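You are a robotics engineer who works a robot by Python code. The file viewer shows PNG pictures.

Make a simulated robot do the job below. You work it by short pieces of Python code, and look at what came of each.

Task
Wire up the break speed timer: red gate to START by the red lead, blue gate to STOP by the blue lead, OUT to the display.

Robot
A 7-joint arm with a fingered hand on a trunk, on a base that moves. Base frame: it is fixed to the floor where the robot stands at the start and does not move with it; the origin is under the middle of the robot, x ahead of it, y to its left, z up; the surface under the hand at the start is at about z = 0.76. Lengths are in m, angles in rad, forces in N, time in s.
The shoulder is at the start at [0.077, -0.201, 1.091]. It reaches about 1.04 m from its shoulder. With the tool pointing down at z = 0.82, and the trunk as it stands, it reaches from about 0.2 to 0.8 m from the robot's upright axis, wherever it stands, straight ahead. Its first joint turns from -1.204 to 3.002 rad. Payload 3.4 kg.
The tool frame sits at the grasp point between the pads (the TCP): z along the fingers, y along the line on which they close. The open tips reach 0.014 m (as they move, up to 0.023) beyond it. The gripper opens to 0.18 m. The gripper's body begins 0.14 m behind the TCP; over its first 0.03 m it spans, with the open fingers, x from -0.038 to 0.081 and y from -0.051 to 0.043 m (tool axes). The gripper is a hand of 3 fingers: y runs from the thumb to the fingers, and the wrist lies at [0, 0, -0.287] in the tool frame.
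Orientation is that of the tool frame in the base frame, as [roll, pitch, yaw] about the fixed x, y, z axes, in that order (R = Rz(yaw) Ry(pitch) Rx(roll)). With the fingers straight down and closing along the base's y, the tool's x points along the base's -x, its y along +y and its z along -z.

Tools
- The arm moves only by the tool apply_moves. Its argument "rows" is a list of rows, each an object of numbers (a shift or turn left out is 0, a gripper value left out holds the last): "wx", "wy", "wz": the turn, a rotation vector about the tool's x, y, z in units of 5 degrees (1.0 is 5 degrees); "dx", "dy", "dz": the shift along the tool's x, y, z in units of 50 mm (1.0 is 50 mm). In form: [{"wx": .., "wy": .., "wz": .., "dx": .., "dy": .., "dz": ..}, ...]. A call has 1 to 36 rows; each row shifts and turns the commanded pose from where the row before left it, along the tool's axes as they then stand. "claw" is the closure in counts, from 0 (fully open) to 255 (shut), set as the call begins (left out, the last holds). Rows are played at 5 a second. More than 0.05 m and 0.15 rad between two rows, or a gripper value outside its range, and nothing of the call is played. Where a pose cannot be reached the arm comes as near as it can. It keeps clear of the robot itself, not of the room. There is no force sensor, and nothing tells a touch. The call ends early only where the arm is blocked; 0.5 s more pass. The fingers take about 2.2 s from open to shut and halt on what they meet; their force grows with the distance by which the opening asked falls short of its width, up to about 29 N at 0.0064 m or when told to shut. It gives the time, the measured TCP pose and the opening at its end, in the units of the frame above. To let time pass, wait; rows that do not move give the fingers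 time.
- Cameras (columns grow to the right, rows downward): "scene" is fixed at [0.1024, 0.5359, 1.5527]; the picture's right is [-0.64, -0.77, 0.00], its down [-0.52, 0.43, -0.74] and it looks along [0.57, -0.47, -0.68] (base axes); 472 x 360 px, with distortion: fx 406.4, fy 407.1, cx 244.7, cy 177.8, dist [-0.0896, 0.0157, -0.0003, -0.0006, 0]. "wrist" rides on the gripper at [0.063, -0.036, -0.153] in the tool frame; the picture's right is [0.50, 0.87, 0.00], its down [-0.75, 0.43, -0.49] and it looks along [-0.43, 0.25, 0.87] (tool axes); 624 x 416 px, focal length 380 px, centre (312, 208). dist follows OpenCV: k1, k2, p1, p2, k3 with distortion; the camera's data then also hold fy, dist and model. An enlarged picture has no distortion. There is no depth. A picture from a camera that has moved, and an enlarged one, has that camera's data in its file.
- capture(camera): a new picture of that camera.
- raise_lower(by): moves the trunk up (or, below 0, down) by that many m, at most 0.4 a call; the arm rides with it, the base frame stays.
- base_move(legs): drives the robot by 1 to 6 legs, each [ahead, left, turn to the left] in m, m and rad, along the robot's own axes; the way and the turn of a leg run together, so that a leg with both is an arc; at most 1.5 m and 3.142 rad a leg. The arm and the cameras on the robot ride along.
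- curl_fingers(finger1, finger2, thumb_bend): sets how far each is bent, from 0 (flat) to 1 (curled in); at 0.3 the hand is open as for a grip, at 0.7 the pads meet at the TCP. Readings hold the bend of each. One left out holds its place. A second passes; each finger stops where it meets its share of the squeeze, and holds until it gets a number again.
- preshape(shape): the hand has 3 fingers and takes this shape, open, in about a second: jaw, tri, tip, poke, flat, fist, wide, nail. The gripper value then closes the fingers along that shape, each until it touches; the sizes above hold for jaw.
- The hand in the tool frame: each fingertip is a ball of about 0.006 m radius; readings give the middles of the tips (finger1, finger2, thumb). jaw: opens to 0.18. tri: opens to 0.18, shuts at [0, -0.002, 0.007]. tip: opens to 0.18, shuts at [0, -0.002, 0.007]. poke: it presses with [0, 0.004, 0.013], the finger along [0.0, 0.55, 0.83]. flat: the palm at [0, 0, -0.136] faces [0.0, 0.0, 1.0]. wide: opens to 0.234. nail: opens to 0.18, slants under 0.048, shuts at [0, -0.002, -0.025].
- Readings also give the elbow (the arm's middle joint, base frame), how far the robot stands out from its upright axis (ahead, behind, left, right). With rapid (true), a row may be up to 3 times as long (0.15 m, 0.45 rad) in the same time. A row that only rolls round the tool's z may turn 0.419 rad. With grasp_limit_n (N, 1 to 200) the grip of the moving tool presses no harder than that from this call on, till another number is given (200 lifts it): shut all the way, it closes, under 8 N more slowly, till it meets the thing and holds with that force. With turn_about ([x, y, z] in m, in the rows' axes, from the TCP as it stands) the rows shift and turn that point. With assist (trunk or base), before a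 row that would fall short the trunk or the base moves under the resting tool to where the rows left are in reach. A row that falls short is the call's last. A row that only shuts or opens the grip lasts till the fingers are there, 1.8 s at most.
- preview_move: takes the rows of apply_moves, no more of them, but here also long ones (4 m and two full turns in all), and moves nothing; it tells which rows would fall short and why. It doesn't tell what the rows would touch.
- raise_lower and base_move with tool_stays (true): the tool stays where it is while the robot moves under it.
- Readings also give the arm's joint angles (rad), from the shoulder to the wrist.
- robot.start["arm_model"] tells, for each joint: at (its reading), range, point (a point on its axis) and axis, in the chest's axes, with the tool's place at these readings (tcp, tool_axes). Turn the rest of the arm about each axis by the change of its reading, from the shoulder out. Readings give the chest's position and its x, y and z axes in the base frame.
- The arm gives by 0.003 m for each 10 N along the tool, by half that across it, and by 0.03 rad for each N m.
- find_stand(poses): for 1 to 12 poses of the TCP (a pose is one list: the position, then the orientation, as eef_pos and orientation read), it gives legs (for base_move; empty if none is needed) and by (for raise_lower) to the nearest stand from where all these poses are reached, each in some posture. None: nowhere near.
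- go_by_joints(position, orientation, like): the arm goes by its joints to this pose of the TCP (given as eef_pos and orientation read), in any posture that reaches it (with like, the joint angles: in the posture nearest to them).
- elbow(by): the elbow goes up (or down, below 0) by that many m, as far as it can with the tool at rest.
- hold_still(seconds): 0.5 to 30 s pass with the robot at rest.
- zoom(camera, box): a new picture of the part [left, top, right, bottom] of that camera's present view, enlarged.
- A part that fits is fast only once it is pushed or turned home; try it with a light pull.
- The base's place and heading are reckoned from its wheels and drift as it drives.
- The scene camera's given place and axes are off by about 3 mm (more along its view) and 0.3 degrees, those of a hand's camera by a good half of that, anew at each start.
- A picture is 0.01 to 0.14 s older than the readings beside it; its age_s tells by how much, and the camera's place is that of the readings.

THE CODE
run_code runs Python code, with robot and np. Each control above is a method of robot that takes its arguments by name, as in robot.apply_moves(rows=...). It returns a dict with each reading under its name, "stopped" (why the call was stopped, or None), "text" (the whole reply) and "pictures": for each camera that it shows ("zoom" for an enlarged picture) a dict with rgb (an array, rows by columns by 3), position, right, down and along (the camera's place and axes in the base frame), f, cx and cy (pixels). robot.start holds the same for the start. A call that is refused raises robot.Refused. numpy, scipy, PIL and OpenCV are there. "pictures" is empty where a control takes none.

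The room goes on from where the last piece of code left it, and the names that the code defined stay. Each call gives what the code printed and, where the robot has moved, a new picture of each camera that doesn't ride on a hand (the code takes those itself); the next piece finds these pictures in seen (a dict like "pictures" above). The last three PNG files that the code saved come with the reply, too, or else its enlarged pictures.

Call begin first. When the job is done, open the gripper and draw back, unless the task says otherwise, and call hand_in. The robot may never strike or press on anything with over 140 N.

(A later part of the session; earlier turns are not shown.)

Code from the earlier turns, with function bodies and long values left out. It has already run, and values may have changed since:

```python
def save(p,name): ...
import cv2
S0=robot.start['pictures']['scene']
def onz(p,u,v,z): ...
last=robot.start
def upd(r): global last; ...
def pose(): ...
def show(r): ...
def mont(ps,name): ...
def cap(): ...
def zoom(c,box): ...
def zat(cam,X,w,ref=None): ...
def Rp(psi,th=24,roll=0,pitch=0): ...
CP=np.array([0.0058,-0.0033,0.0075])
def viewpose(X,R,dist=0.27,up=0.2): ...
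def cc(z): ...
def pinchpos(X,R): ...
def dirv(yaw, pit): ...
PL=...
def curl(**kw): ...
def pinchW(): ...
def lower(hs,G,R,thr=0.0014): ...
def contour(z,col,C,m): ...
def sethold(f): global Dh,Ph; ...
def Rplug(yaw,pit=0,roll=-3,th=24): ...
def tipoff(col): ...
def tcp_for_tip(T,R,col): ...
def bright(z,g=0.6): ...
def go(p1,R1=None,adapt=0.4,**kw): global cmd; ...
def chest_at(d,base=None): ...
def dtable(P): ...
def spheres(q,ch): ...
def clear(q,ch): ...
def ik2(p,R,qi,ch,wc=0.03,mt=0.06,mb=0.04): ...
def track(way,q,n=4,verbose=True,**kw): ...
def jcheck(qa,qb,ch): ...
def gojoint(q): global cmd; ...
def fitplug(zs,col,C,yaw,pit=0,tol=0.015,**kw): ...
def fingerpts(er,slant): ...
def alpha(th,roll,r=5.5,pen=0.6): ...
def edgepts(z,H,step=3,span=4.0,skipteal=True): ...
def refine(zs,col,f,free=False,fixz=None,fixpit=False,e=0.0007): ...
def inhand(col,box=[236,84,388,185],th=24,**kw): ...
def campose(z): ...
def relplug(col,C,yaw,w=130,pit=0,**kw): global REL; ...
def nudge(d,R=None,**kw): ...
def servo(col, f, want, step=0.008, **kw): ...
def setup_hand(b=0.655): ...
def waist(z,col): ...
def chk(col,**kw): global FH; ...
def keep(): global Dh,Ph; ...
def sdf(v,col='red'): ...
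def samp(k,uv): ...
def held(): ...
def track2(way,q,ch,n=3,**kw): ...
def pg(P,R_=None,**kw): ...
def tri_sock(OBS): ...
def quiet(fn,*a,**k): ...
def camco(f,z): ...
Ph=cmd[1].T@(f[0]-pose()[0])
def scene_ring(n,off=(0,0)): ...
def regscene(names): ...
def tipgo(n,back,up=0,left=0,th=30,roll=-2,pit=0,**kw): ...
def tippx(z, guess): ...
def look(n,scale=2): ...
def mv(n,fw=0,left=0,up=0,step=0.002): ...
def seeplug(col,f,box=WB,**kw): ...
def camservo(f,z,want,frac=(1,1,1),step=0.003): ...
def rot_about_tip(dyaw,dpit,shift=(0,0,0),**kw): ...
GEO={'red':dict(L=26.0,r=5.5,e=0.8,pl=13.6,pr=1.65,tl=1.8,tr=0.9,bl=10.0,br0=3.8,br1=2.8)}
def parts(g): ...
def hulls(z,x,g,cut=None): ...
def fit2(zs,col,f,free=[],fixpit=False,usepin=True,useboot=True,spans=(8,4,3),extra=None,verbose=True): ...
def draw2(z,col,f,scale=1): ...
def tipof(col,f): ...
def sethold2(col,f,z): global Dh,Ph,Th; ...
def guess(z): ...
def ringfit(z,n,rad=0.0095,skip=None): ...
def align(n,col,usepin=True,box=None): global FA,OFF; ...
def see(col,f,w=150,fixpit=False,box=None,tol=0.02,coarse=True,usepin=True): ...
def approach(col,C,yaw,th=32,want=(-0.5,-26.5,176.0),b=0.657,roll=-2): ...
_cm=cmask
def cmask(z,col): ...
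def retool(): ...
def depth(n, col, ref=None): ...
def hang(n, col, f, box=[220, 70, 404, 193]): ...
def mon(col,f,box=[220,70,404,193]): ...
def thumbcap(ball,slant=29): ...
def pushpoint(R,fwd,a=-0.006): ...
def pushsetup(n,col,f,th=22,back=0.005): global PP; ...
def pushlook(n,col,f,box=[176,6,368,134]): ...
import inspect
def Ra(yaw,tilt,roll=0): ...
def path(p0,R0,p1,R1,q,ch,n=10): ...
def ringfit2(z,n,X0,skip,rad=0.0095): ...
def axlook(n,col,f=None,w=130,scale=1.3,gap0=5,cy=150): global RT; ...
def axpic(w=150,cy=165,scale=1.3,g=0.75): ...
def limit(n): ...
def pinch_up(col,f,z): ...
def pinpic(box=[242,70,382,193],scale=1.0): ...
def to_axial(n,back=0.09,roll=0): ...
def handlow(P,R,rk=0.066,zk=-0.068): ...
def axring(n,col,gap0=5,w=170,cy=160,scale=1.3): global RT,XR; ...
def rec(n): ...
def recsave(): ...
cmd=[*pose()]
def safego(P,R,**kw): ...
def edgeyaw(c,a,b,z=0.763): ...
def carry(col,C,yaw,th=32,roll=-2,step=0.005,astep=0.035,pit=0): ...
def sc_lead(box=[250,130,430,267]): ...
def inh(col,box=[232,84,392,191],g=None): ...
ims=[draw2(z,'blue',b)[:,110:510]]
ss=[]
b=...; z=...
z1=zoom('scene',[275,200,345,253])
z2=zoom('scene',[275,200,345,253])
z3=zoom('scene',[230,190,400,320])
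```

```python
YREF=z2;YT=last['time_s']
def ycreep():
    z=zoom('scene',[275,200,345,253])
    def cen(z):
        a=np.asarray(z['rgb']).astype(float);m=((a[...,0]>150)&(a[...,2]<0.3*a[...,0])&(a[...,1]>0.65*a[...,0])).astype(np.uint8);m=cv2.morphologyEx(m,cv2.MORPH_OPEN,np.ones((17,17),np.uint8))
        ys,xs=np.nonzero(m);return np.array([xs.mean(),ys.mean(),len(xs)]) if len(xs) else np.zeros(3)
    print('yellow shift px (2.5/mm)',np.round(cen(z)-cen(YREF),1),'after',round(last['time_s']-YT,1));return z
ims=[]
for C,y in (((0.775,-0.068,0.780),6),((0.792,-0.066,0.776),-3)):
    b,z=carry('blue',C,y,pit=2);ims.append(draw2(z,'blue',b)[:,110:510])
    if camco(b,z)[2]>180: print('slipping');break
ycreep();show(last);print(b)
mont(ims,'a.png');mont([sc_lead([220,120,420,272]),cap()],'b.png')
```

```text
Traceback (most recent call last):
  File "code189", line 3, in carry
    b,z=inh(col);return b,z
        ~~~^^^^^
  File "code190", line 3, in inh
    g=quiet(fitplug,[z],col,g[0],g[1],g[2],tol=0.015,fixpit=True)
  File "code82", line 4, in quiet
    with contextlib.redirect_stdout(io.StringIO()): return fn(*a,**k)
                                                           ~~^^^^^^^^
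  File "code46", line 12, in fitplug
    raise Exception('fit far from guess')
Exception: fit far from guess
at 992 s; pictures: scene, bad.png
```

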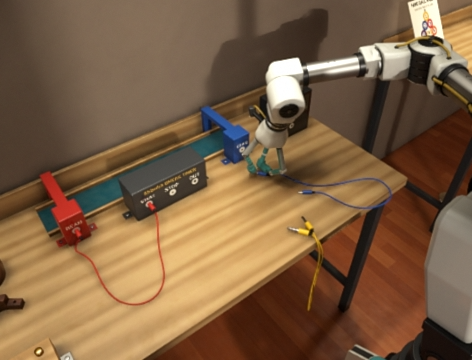

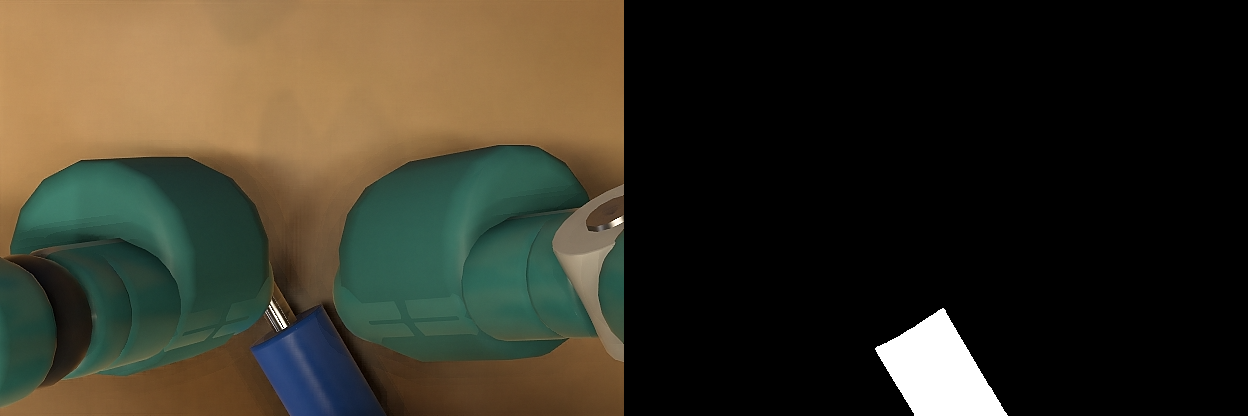

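```python
quiet(curl,finger1=0.63,thumb_bend=0.63)
nudge([0,0,0.03],step=0.01)
R=Rp(30,28,-2);safego([0.66,-0.12,0.90],R,step=0.025);upd(robot.hold_still(seconds=0.5))
zy=ycreep();c=cap();save(c,'a.png');mont([sc_lead([220,120,420,272]),zy],'b.png')
```

```text
at [ 0.6583 -0.119   0.8987] err mm [-1.7  1.  -1.3] deg [0.06 0.09 0.09] w 0.0226
yellow shift px (2.5/mm) [ 0.1 -0.  11. ] after 6.9
at 996 s; pictures: scene, a.png, b.png
```

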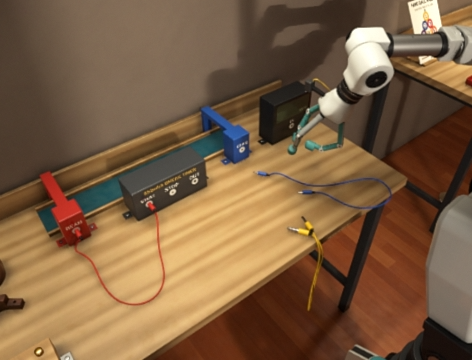

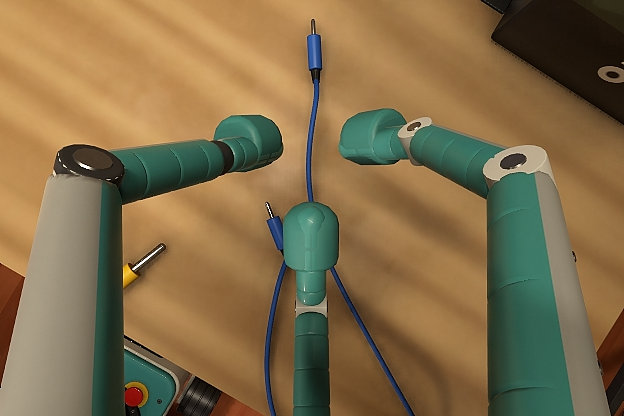

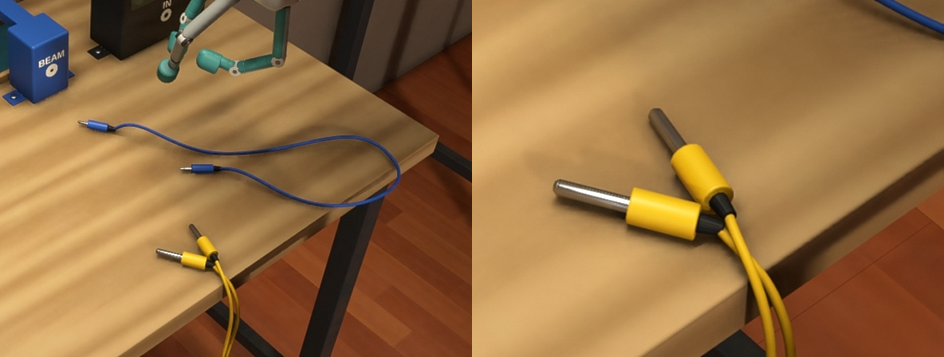

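```python
B2=np.array([0.613,-0.121,0.7685])
R=Rp(51,32,-2);safego(pinchpos(B2+[0,0,0.045],R),R,step=0.02);upd(robot.hold_still(seconds=0.5))
f,z=see('blue',(B2,51,0),w=180,fixpit=True)
mont([draw2(z,'blue',f,1.3),cap()],'a.png');save(zat('scene',f[0],60),'b.png')
```

```text
at [ 0.6067 -0.1278  0.8173] err mm [-0.1  0.6  1. ] deg [ 0.11 -0.07 -0.11] w 0.0225
998.7 cam [ -2.8 -24.  222. ] yaw 50.6 pit 0.0 at [ 0.6145 -0.1204  0.7689] gap 26.1
at 999 s; pictures: scene, a.png, b.png
```

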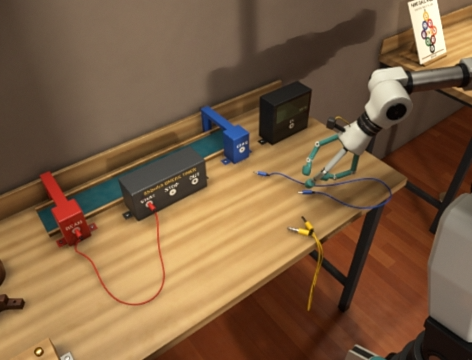

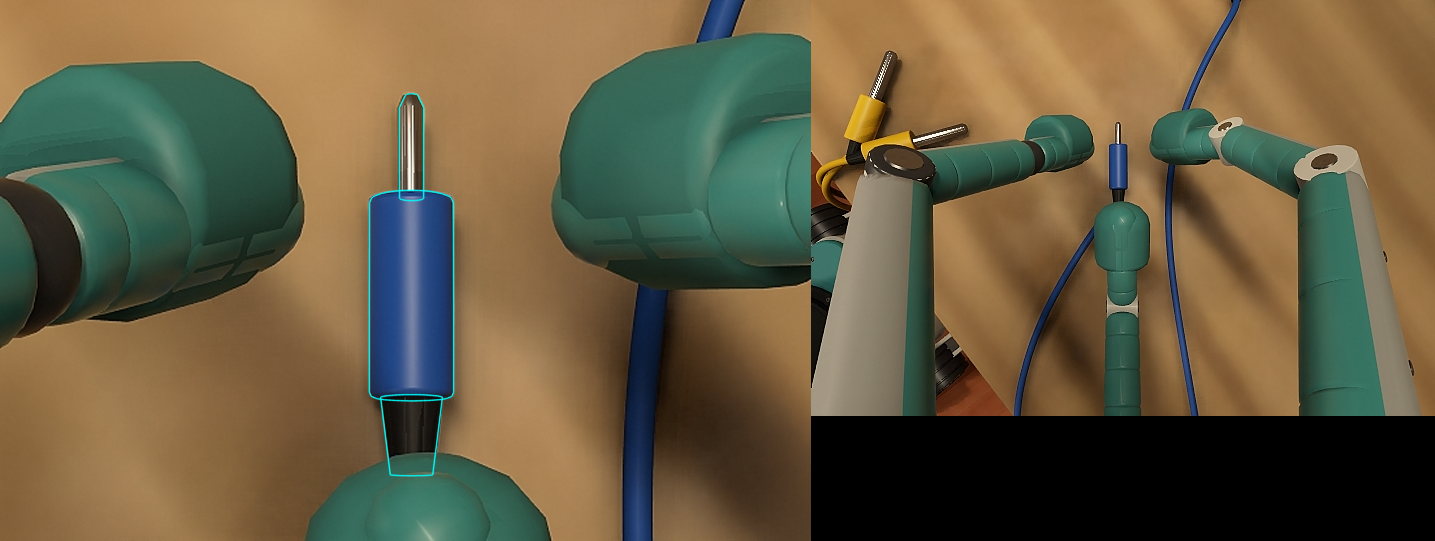

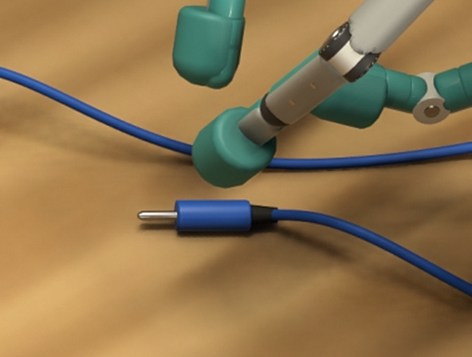

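```python
f,z=approach('blue',f[0],f[1],b=0.66,want=(-0.3,-26.5,175.8))
if np.abs(camco(f,z)-[-0.3,-26.5,175.8]).max()>0.7:
    camservo(f,z,[-0.3,-26.5,175.8]);upd(robot.hold_still(seconds=0.5));f,z=see('blue',f,w=170,fixpit=True)
save(zat('scene',f[0],50),'b.png')
def pinch_up(col,f,z,hs=(0.004,0.005),bb=0.688):
    sethold2(col,f,z);limit(6)
    quiet(curl,finger1=0.67,thumb_bend=0.67);nudge([0,0,-0.0005]);quiet(curl,finger1=bb,thumb_bend=bb);nudge([0,0,-0.0015]);upd(robot.hold_still(seconds=0.5))
    ims=[];b,z=inh(col,g=f);ims.append(draw2(z,col,b))
    for h in hs:
        nudge([0,0,h],step=0.0025);upd(robot.hold_still(seconds=0.5));b,z=inh(col);ims.append(draw2(z,col,b))
    mont([i[:,110:510] for i in ims],'a.png');return b,z
b,z=pinch_up('blue',f,z);print(b)
```

```text
1000.1 cam [ -3.6 -22.7 221.7] yaw 50.7 pit 0.0 at [ 0.616  -0.1194  0.7695] gap 26.1
1001.9 cam [ -4.6 -21.9 203.4] yaw 50.6 pit 0.0 at [ 0.6156 -0.119   0.7672] gap 14.4
1002.5 cam [ -5.  -21.9 202.8] yaw 50.6 pit 0.0 at [ 0.6155 -0.1191  0.7677] gap 14.4
1003.7 cam [ -0.6 -25.6 188.3] yaw 50.6 pit 0.0 at [ 0.6153 -0.1201  0.7687] gap 14.4
1004.5 cam [ -0.2 -27.  181.6] yaw 50.4 pit 0.0 at [ 0.6155 -0.1205  0.7669] gap 14.4
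1006.0 cam [ -0.2 -26.5 175.5] yaw 50.8 pit 0.0 at [ 0.6158 -0.1194  0.768 ] gap 13.8
1012.0 body: cam [ -0.6 -25.9 176.8] yaw 49.9 pit 1.1 | with pin: cam [ -0.6 -25.9 176.7] yaw 49.7 pit 0.3 gap 7.8
1013.5 body: cam [ -0.9 -26.1 176.9] yaw 48.6 pit 0.9 | with pin: cam [ -0.9 -26.1 176.9] yaw 48.5 pit 0.2 gap 7.8
1015.1 body: cam [ -1.  -26.9 180.5] yaw 49.7 pit 2.1 | with pin: cam [ -1.  -27.  180.5] yaw 49.4 pit -0.3 gap 7.7
(array([ 0.6152, -0.1188,  0.7689]), np.float64(49.400038455926605), np.float64(-0.2673103332307366))
at 1015 s; pictures: scene, b.png, a.png
```

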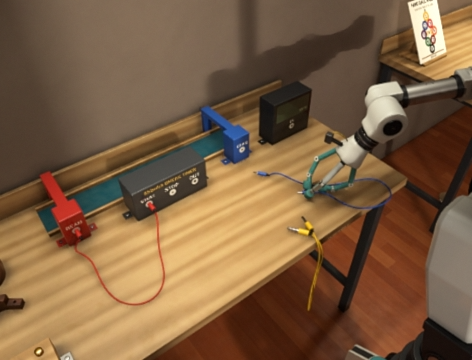

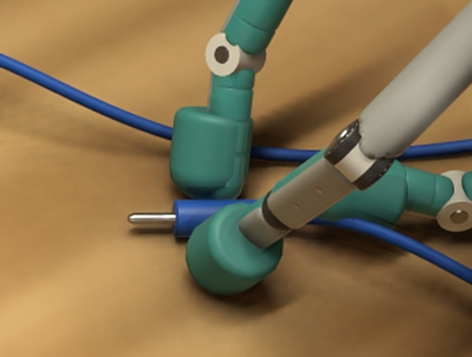

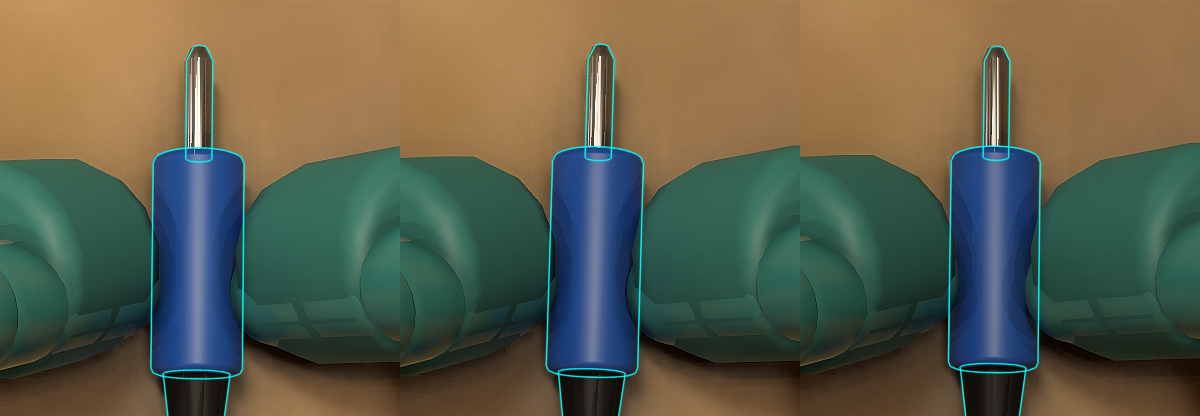

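```python
quiet(curl,finger1=0.66,thumb_bend=0.66)
f,z=see('blue',(b[0],b[1],0),w=170,fixpit=True)
camservo(f,z,[-0.5,-27,175.8]);upd(robot.hold_still(seconds=0.5));f,z=see('blue',f,w=170,fixpit=True)
print('hand z',pose()[0][2],cmd[0][2])
b,z=pinch_up('blue',f,z,hs=(0.003,0.0015),bb=0.69);print(b,pose()[0][2],cmd[0][2],last['fingertips'])
```

```text
1016.2 cam [ -1.3 -27.8 183.2] yaw 49.1 pit 0.0 at [ 0.6156 -0.1179  0.7661] gap 15.3
  move [ 0.3  1.2 -7.4]
1017.9 cam [ -0.7 -25.7 176.1] yaw 49.4 pit 0.0 at [ 0.6146 -0.1197  0.7684] gap 13.2
hand z 0.7699 0.7686438999095456
1022.9 body: cam [ -1.4 -24.6 176.5] yaw 45.6 pit 2.1 | with pin: cam [ -1.4 -24.5 176.4] yaw 45.5 pit -0.1 gap 8.5
1024.2 body: cam [ -1.4 -24.3 176.5] yaw 45.4 pit 2.5 | with pin: cam [ -1.4 -24.3 176.6] yaw 45.3 pit -0.2 gap 8.1
1025.3 body: cam [ -1.6 -24.2 176.7] yaw 45.1 pit 2.7 | with pin: cam [ -1.6 -24.2 176.7] yaw 44.9 pit -0.2 gap 8.1
(array([ 0.6127, -0.1179,  0.768 ]), np.float64(44.9369632402712), np.float64(-0.18400819910813168)) 0.7716 0.7711438999095457 [[0.0088, 0.0049, 0.0078], [-0.007, 0.0039, -0.025], [0.0001, -0.0132, 0.0074]]
at 1025 s; pictures: scene, a.png
```

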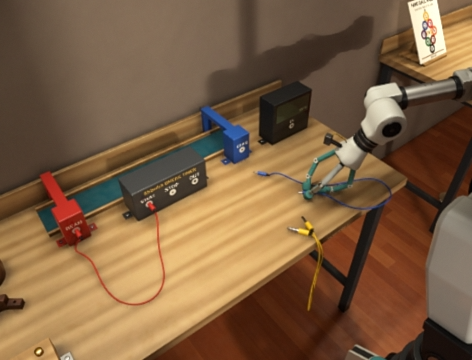

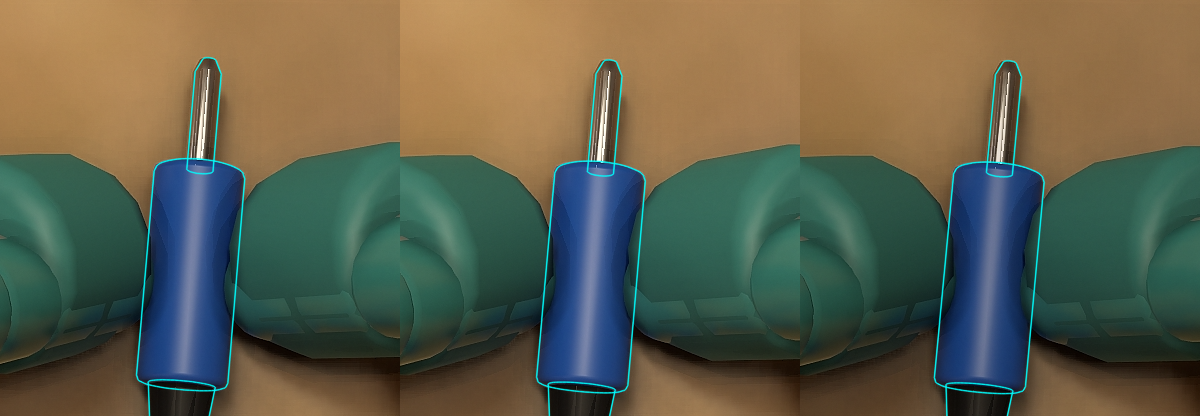

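```python
nudge([0,0,0.002],step=0.002);upd(robot.hold_still(seconds=0.5));b,z=inh('blue');print(b,pose()[0][2],last['fingertips'])
ims=[draw2(z,'blue',b)[:,110:510]];ss=[]
if camco(b,z)[2]<177.8:
    for d in (0.025,0.03):
        nudge(dirv(47,0)*d,step=0.004);upd(robot.hold_still(seconds=0.5));b,z=inh('blue');ims.append(draw2(z,'blue',b)[:,110:510]);ss.append(sc_lead([220,120,420,272]));print(b)
        if camco(b,z)[2]>179 or camco(b,z)[1]>-20: break
mont(ims,'a.png')
if ss: mont(ss,'b.png')
```

```text
1026.5 body: cam [ -0.9 -24.1 177.6] yaw 46.1 pit 1.8 | with pin: cam [ -0.9 -24.1 177.5] yaw 45.9 pit -0.1 gap 8.3
(array([ 0.6143, -0.1191,  0.7687]), np.float64(45.887007163933156), np.float64(-0.10759463299957747)) 0.7724 [[0.009, 0.0055, 0.0081], [-0.007, 0.0039, -0.025], [0.0003, -0.0128, 0.0086]]
1029.4 body: cam [ -1.6 -24.8 177.4] yaw 50.7 pit 2.8 | with pin: cam [ -1.6 -24.8 177.4] yaw 50.5 pit 0.7 gap 7.2
(array([ 0.628 , -0.0987,  0.7687]), np.float64(50.4981053947126), np.float64(0.7265958732134944))
1032.0 body: cam [ -1.6 -24.6 176.8] yaw 51.1 pit 3.6 | with pin: cam [ -1.6 -24.6 176.9] yaw 50.7 pit 0.9 gap 7.2
(array([ 0.6508, -0.078 ,  0.7704]), np.float64(50.73260966253402), np.float64(0.9431399798011132))
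at 1032 s; pictures: scene, a.png, b.png
```

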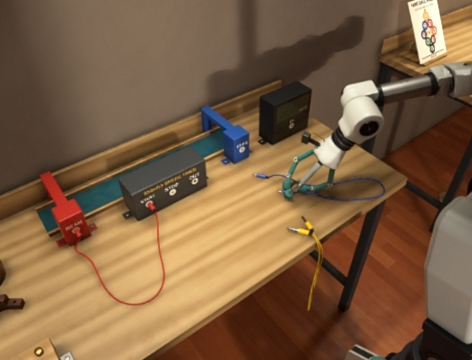

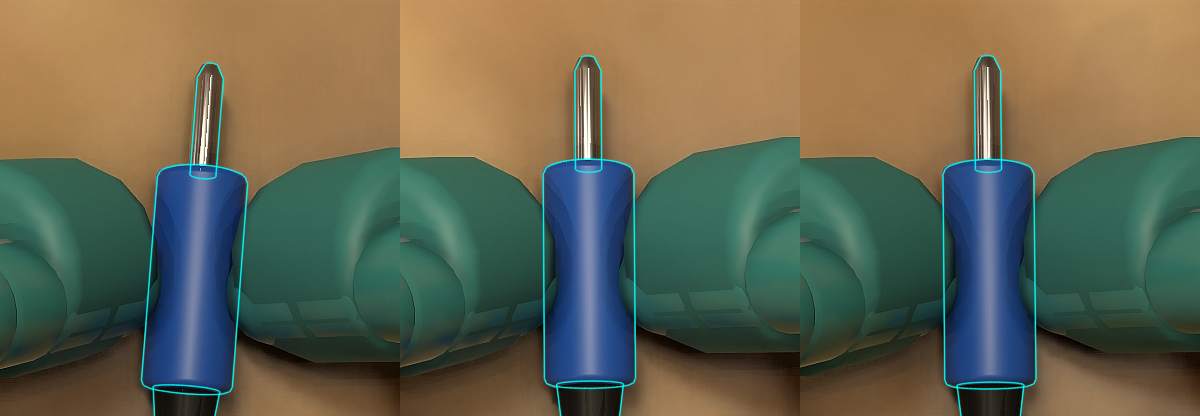

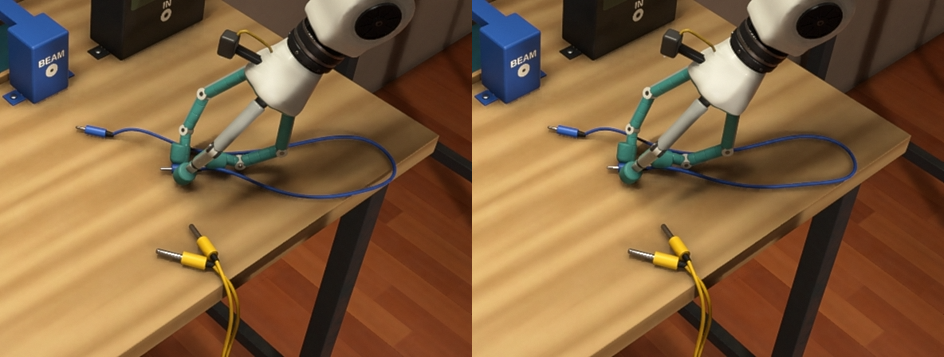

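```python
print([np.round(onz(S0,u,v,0.765),3) for u,v in ((160,240),(163,275),(150,297),(130,303),(288,229),(303,216),(312,234))])
HY=50.6
def skim(col,XY,hy,step=0.005,astep=0.04,th=32):
    # move the pinch over the table at its present height, hand yaw hy
    global HY
    P=cmd[0]+cmd[1]@CP;R=Rp(hy,th,-2);r=go(np.r_[XY,P[2]]-R@CP,R,step=step,astep=astep,quiet=True,adapt=0);HY=hy
    upd(robot.hold_still(seconds=0.5));b,z=inh(col);print('   plug',b[0],'hand z',round(pose()[0][2],4));return b,z
def skimpath(col,pts,box=[150,130,400,320]):
    global b,z
    ims=[];ss=[]
    for XY,hy in pts:
        b,z=skim(col,XY,hy);ims.append(draw2(z,col,b)[:,110:510]);ss.append(zoom('scene',box))
        cm=camco(b,z)
        if cm[2]>179.3 or cm[1]>-19: print('slipping');break
    mont(ims,'a.png');mont(ss[-3:],'b.png')
skimpath('blue',[((0.67,-0.048),56),((0.686,-0.012),62),((0.698,0.03),67)])
```

```text
[array([0.722, 0.296, 0.765]), array([0.629, 0.344, 0.765]), array([0.598, 0.396, 0.765]), array([0.613, 0.438, 0.765]), array([0.547, 0.028, 0.765]), array([ 0.554, -0.033,  0.765]), array([ 0.497, -0.007,  0.765])]
1034.7 body: cam [ -1.6 -24.6 176.9] yaw 56.8 pit 3.2 | with pin: cam [ -1.6 -24.7 177.1] yaw 56.4 pit 1.3 gap 7.2
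   plug [ 0.6708 -0.0479  0.7695] hand z 0.7729
1037.3 body: cam [ -1.6 -24.7 177.2] yaw 62.6 pit 4.1 | with pin: cam [ -1.6 -24.7 177.4] yaw 62.3 pit 1.2 gap 7.2
   plug [ 0.6886 -0.0124  0.7692] hand z 0.7728
1040.0 body: cam [ -1.7 -24.7 177.5] yaw 67.5 pit 3.9 | with pin: cam [ -1.6 -24.7 177.6] yaw 67.1 pit 1.6 gap 7.2
   plug [0.6988 0.0307 0.7703] hand z 0.7727
at 1040 s; pictures: scene, a.png, b.png
```

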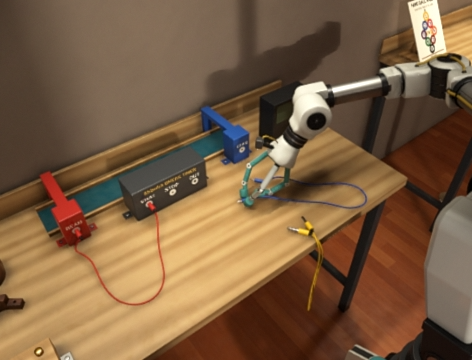

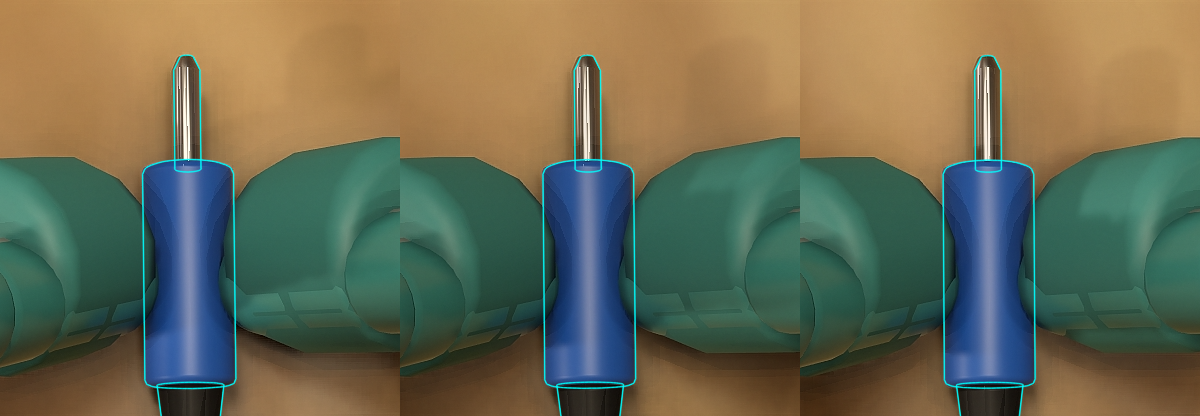

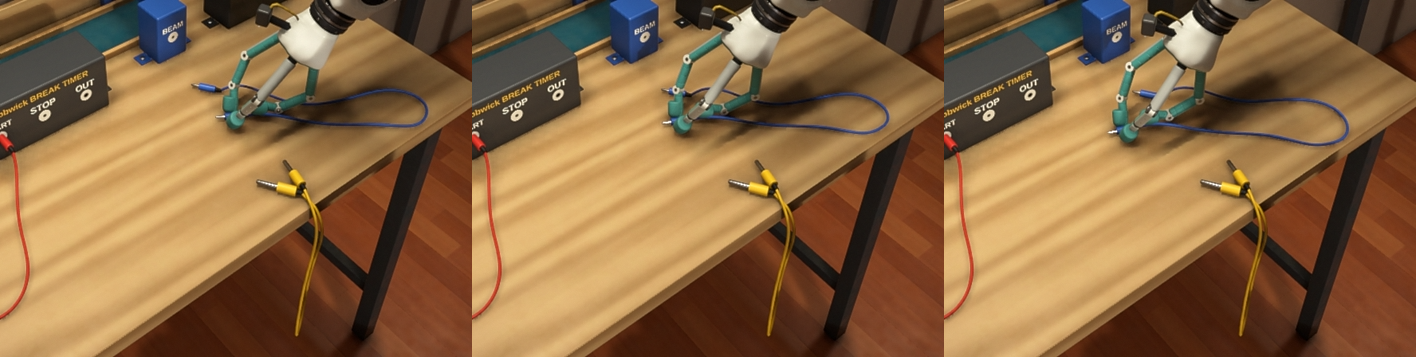

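```python
skimpath('blue',[((0.706,0.085),69),((0.714,0.14),70),((0.722,0.19),68)])
```

```text
1043.6 body: cam [ -1.7 -24.7 177.3] yaw 69.5 pit 1.7 | with pin: cam [ -1.7 -24.6 177.2] yaw 69.0 pit 0.1 gap 7.2
   plug [0.7073 0.0849 0.7693] hand z 0.7721
1047.1 body: cam [ -1.6 -24.7 177.8] yaw 70.3 pit 2.4 | with pin: cam [ -1.6 -24.7 177.8] yaw 70.0 pit 0.2 gap 7.2
   plug [0.7183 0.1397 0.7668] hand z 0.7722
1050.4 body: cam [ -1.8 -24.4 177.3] yaw 68.1 pit 2.3 | with pin: cam [ -1.8 -24.4 177.5] yaw 67.9 pit -0.3 gap 6.8
   plug [0.7247 0.189  0.7693] hand z 0.7721
at 1050 s; pictures: scene, a.png, b.png
```

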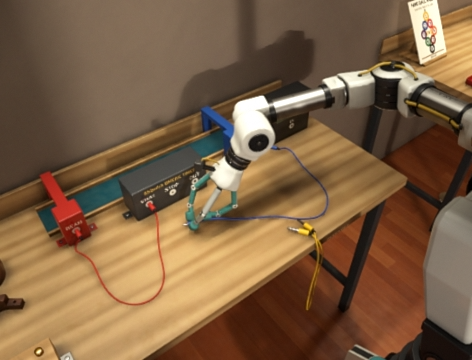

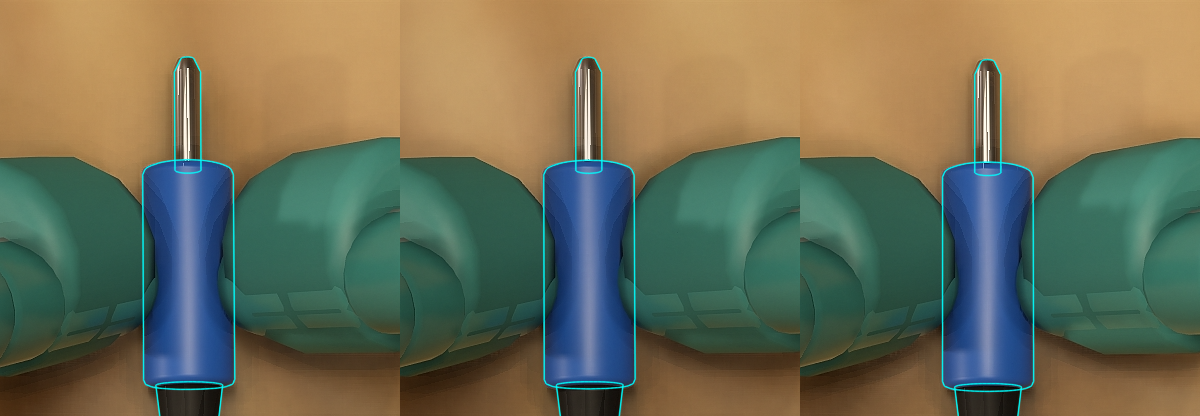

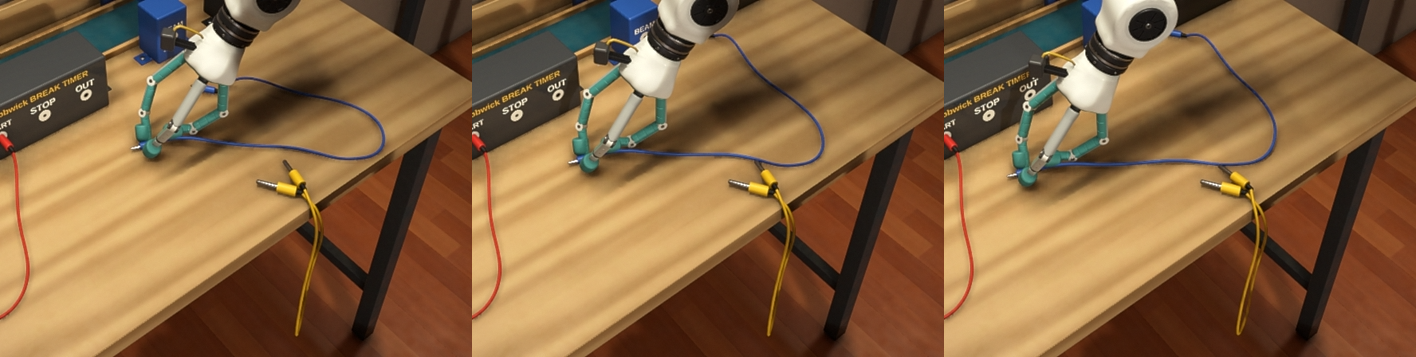

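```python
skimpath('blue',[((0.748,0.186),58)])
nudge([0,0,-0.0015]);quiet(curl,finger1=0.67,thumb_bend=0.67);quiet(curl,finger1=0.645,thumb_bend=0.645);upd(robot.hold_still(seconds=1.0))
save(zoom('wrist',[212,84,412,217]),'a.png')
nudge([-0.005,0,0.05],step=0.01)
mont([zoom('scene',[150,130,400,320]),zoom('scene',[275,200,345,253])],'b.png')
```

```text
1052.5 body: cam [ -2.3 -24.6 177.2] yaw 57.5 pit 0.9 | with pin: cam [ -2.3 -24.6 177.3] yaw 57.2 pit 0.2 gap 6.7
   plug [0.7487 0.1868 0.7676] hand z 0.7719
at 1058 s; pictures: scene, a.png, b.png
```

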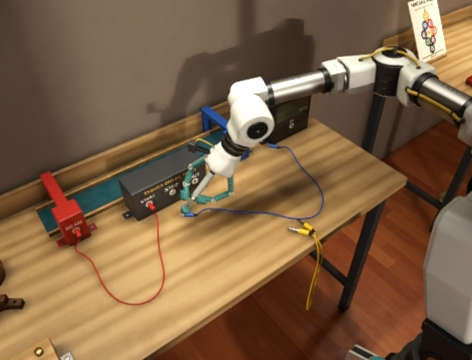

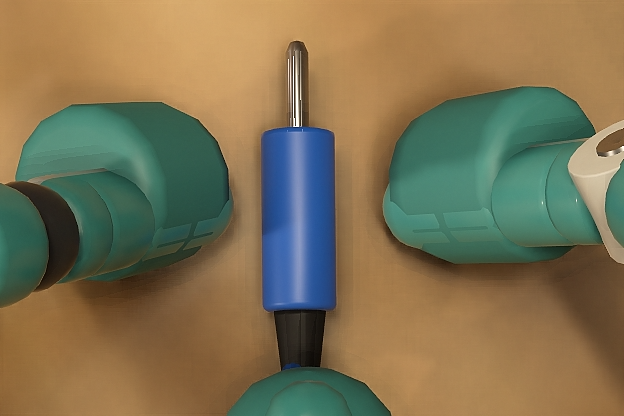

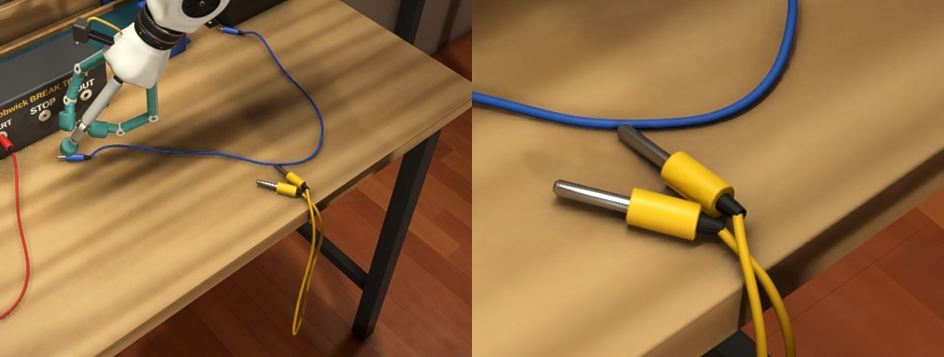

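```python
YC=np.array([0.535,0.0,0.7715])
nudge([0,0,0.04],step=0.02)
YZ=[]
for yaw,lean,dy in ((30,30,0),(10,10,0),(55,45,0)):
    R=Rp(yaw,lean,0);P=viewpose(YC,R,0.24,0.42);P[2]=max(P[2],0.845);print(P)
    if safego(P,R,step=0.025,quiet=True) is None: continue
    quiet(curl,finger1=0.5,thumb_bend=0.5);upd(robot.hold_still(seconds=0.5));c=cap();YZ.append(zat('wrist',YC,190,c))
mont(YZ,'a.png');save(c,'b.png')
```

```text
[ 0.4656 -0.0391  0.845 ]
NOT IN REACH would fall short: row 8 (row 8: joint 4 at its end (1 is at the shoulder); short by 0.044 m and 0.052 rad; the last pose is in reach with the trunk moved by 0.1 m; with assist the robot looks for a place from which the rows are in reach)
fingertips at the last pose, as now bent (base frame): [[0.486
[ 0.4787 -0.009   0.8479]
[ 0.4824 -0.0736  0.845 ]
NOT IN REACH would fall short: row 4, 5, 6, 7 (row 4: joint 4 at its end (1 is at the shoulder); short by 0.009 m and 0.14 rad; the last pose is in reach with the trunk moved by 0.05 m; with assist the robot looks for a place from which the rows are in reach)
fingertips at the last pose, as now bent (base frame)
at 1064 s; pictures: scene, a.png, b.png
```

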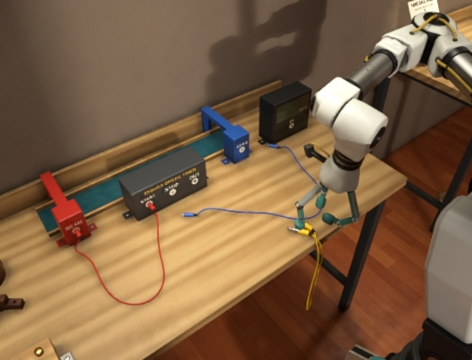

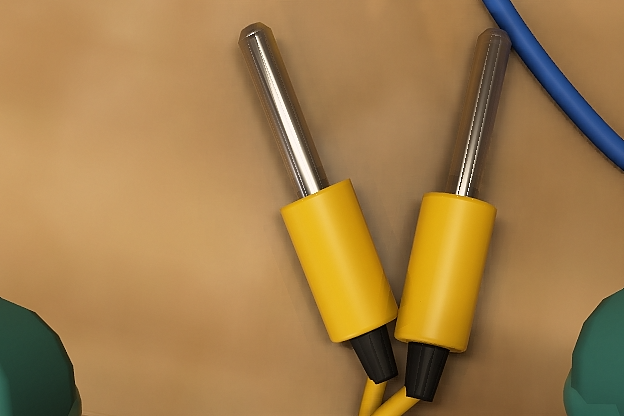

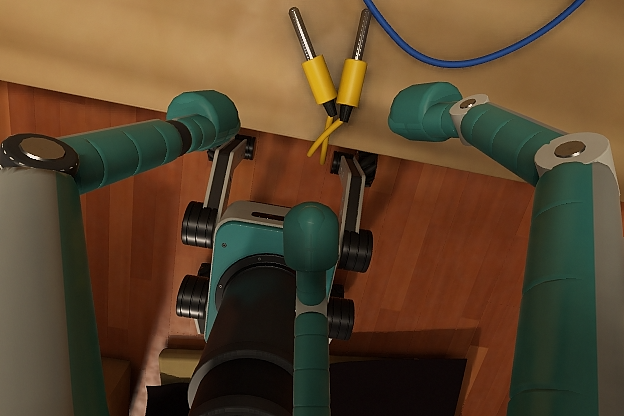

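```python
nudge([0,0,0.04],step=0.02)
r=upd(robot.base_move(legs=[[-0.08,0,0]]));cmd=[*pose()];print(r['robot x, y, heading'],r['stopped'])
YC=np.array([0.535,0.0,0.77])
YZ=[]
for yaw,lean in ((17,12),(17,55),(55,42),(-20,42),(17,32)):
    R=Rp(yaw,lean,0);P=viewpose(YC,R,0.25,0.3);P[2]=max(P[2],0.84);print(P)
    if safego(P,R,step=0.025,quiet=True) is None: continue
    upd(robot.hold_still(seconds=0.5));c=cap();YZ.append(zat('wrist',YC,180,c))
mont(YZ[:3],'a.png');mont(YZ[3:],'b.png');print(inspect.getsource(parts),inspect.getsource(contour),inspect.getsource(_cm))
```

```text
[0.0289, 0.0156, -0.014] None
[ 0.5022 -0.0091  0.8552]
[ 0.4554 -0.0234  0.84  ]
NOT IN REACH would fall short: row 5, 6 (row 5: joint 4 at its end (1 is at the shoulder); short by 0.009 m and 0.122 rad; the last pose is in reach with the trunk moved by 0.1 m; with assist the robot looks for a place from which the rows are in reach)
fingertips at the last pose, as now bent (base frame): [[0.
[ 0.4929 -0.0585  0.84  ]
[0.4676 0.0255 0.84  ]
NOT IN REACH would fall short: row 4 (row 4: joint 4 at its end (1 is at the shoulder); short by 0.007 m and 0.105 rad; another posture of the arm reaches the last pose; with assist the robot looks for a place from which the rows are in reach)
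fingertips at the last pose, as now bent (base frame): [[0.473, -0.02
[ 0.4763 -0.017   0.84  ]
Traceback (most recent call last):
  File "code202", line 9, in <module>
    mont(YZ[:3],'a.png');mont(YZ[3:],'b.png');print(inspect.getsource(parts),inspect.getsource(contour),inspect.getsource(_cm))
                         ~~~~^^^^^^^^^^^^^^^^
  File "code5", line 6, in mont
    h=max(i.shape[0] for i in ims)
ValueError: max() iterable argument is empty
at 1074 s; pictures: scene, a.png
```

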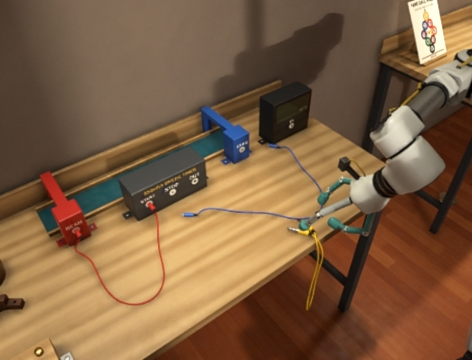

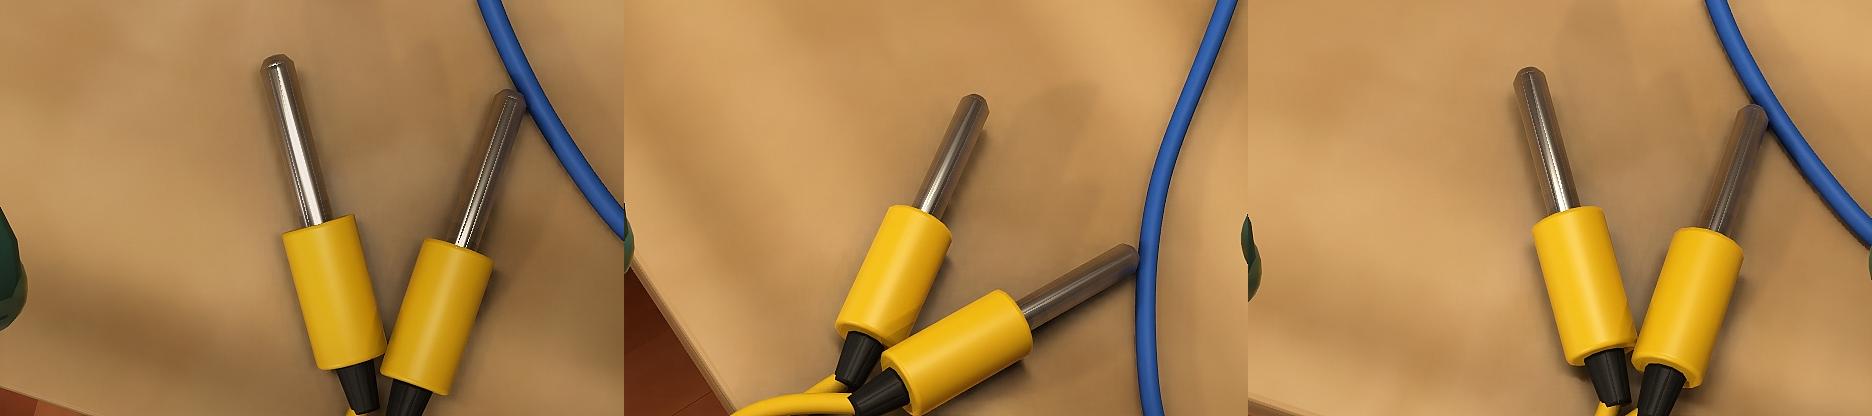

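```python
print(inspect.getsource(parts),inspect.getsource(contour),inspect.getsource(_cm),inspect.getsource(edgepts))
GEO['yellow']={'L':26.0,'r':6.6,'e':0.7,'pl':30.0,'pr':3.0,'tl':2.0,'tr':1.5,'bl':10.0,'br0':4.5,'br1':2.75}
PL['yellow']={'L':0.026,'r':0.0066,'pl':0.03,'pr':0.003}
px=[((276,55),(350,362),(510,90),(415,384)),((976-624,95),(867-624,332),(1137-624,255),(895-624,385)),((1527-1248,67),(1601-1248,357),(1755-1248,105),(1666-1248,373))]
ims=[];YF=[]
for z,p in zip(YZ,px):
    fs=[]
    for t,r_ in (p[:2],p[2:]):
        T,Rr=onz(cc(z),*t,0.77),onz(cc(z),*r_,0.77);d=T-Rr;yaw=np.degrees(np.arctan2(d[1],d[0]));C=Rr+d/np.linalg.norm(d)*0.013;print('len',np.linalg.norm(d))
        g=fit2([z],'yellow',(C,yaw,0),fixpit=True,useboot=False,spans=(8,4),verbose=False)
        g=fit2([z],'yellow',g,free=['r','pl','pr'],fixpit=True,useboot=False,spans=(5,3));fs.append((g,dict(GEO['_last'])))
    YF.append(fs);GEO['tmp']=fs[0][1];im=draw2(z,'tmp',fs[0][0]);GEO['tmp']=fs[1][1];ims.append(draw2(dict(z,rgb=im),'tmp',fs[1][0]))
mont(ims,'a.png')
```

```text
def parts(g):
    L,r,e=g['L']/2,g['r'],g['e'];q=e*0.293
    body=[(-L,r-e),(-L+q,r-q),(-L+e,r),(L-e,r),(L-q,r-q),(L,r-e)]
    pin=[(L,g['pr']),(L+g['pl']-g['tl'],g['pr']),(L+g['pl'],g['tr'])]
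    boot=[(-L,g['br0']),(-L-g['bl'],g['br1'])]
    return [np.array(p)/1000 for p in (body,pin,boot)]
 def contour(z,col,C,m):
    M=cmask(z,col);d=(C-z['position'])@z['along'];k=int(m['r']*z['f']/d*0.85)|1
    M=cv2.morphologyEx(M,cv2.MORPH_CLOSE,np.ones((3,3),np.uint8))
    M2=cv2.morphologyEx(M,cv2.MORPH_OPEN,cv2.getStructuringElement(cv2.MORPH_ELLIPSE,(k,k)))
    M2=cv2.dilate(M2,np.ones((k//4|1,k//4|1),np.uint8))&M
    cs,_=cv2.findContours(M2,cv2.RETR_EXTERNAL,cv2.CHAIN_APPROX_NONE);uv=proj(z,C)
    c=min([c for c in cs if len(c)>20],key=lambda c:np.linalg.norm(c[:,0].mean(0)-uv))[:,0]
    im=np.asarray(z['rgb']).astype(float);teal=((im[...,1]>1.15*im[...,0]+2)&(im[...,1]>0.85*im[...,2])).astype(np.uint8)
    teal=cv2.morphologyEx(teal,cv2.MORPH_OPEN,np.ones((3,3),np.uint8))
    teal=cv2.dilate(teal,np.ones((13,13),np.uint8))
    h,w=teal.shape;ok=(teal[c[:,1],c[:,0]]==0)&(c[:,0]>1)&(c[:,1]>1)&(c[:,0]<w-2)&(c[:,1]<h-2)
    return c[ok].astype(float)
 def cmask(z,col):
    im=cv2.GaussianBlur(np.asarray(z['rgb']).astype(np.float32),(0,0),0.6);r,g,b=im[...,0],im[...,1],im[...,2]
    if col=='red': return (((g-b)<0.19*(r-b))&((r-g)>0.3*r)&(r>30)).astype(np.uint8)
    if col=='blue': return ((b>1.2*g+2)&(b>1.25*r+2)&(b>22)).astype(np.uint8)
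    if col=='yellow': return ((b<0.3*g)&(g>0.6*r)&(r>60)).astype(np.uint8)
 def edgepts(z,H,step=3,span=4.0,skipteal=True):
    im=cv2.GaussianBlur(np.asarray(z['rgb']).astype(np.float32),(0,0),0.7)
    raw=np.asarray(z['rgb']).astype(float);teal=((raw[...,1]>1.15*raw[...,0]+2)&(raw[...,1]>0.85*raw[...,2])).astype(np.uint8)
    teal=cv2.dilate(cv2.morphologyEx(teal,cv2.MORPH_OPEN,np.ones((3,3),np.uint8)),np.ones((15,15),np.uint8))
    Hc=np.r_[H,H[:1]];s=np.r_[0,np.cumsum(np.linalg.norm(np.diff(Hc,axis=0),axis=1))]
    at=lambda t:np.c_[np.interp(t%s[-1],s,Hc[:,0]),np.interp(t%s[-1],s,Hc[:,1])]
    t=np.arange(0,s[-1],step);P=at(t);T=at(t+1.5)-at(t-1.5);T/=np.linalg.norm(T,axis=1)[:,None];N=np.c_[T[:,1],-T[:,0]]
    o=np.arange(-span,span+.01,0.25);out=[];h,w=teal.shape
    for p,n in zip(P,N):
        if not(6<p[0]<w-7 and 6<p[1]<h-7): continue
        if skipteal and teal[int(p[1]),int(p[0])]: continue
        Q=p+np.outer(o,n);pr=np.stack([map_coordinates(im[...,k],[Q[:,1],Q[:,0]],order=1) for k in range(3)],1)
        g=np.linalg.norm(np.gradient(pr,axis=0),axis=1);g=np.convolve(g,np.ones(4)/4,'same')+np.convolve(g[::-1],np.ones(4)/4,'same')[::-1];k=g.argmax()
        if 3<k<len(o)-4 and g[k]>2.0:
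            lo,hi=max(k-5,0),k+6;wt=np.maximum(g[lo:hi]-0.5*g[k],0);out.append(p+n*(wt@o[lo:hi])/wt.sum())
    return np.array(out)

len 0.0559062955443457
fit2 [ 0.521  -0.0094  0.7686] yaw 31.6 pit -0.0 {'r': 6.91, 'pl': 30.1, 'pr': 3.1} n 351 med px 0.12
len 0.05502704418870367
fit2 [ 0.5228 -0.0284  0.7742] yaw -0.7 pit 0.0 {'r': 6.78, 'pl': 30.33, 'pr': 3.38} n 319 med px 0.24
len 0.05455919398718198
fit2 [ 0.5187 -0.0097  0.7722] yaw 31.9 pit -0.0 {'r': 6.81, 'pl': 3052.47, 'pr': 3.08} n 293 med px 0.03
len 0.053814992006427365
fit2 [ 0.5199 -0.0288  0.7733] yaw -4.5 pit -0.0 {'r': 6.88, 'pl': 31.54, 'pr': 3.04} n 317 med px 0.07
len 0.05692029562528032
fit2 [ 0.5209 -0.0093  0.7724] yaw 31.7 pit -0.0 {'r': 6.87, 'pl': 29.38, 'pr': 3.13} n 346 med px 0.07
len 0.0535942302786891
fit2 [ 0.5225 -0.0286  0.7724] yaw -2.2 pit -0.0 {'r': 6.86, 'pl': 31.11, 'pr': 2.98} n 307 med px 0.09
at 1074 s; pictures: a.png
```

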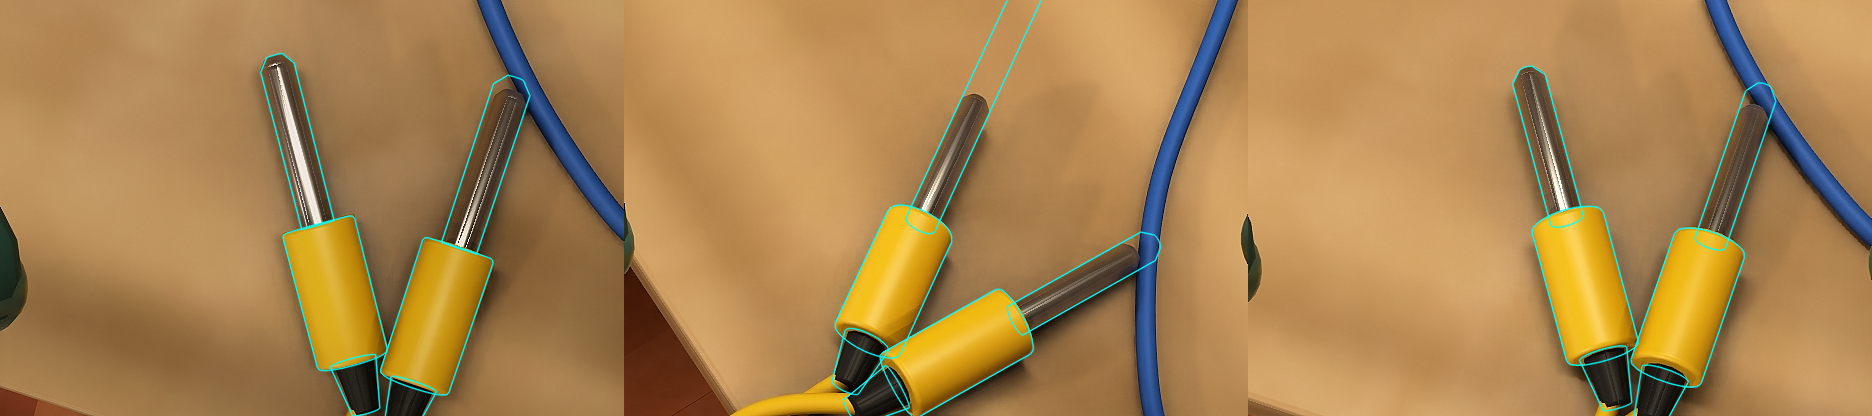

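```python
GEO['yellow'].update(r=6.875,pr=3.05,pl=29.5,tl=2.0,tr=1.5);PL['yellow'].update(r=0.0069,pl=0.0295)
ims=[]
for z,fs in zip(YZ,YF):
    im=z
    for (g,_),p0 in zip(fs,(0,-7)):
        g=fit2([z],'yellow',(g[0],g[1],p0),useboot=False,usepin=False,spans=(5,3),verbose=False)
        g=fit2([z],'yellow',g,useboot=False,spans=(6,4,3));im=dict(z,rgb=draw2(im,'yellow',g))
    ims.append(im['rgb'])
mont(ims,'a.png')
w=cc(YZ[0]);print('edge',onz(w,0,387,0.763),onz(w,95,415,0.763))
```

```text
fit2 [ 0.5213 -0.0093  0.7702] yaw 31.6 pit 4.3 {} n 266 med px 0.23
fit2 [ 0.5226 -0.0286  0.7726] yaw -1.9 pit -6.3 {} n 240 med px 0.17
fit2 [ 0.519  -0.0092  0.771 ] yaw 31.9 pit -0.0 {} n 232 med px 0.19
fit2 [ 0.5197 -0.0291  0.7741] yaw -1.7 pit -8.4 {} n 232 med px 0.16
fit2 [ 0.5208 -0.0093  0.7728] yaw 31.7 pit 0.1 {} n 265 med px 0.24
fit2 [ 0.5226 -0.0286  0.7723] yaw -2.2 pit -7.4 {} n 230 med px 0.22
edge [0.4842 0.0485 0.763 ] [0.4842 0.0292 0.763 ]
at 1074 s; pictures: a.png
```

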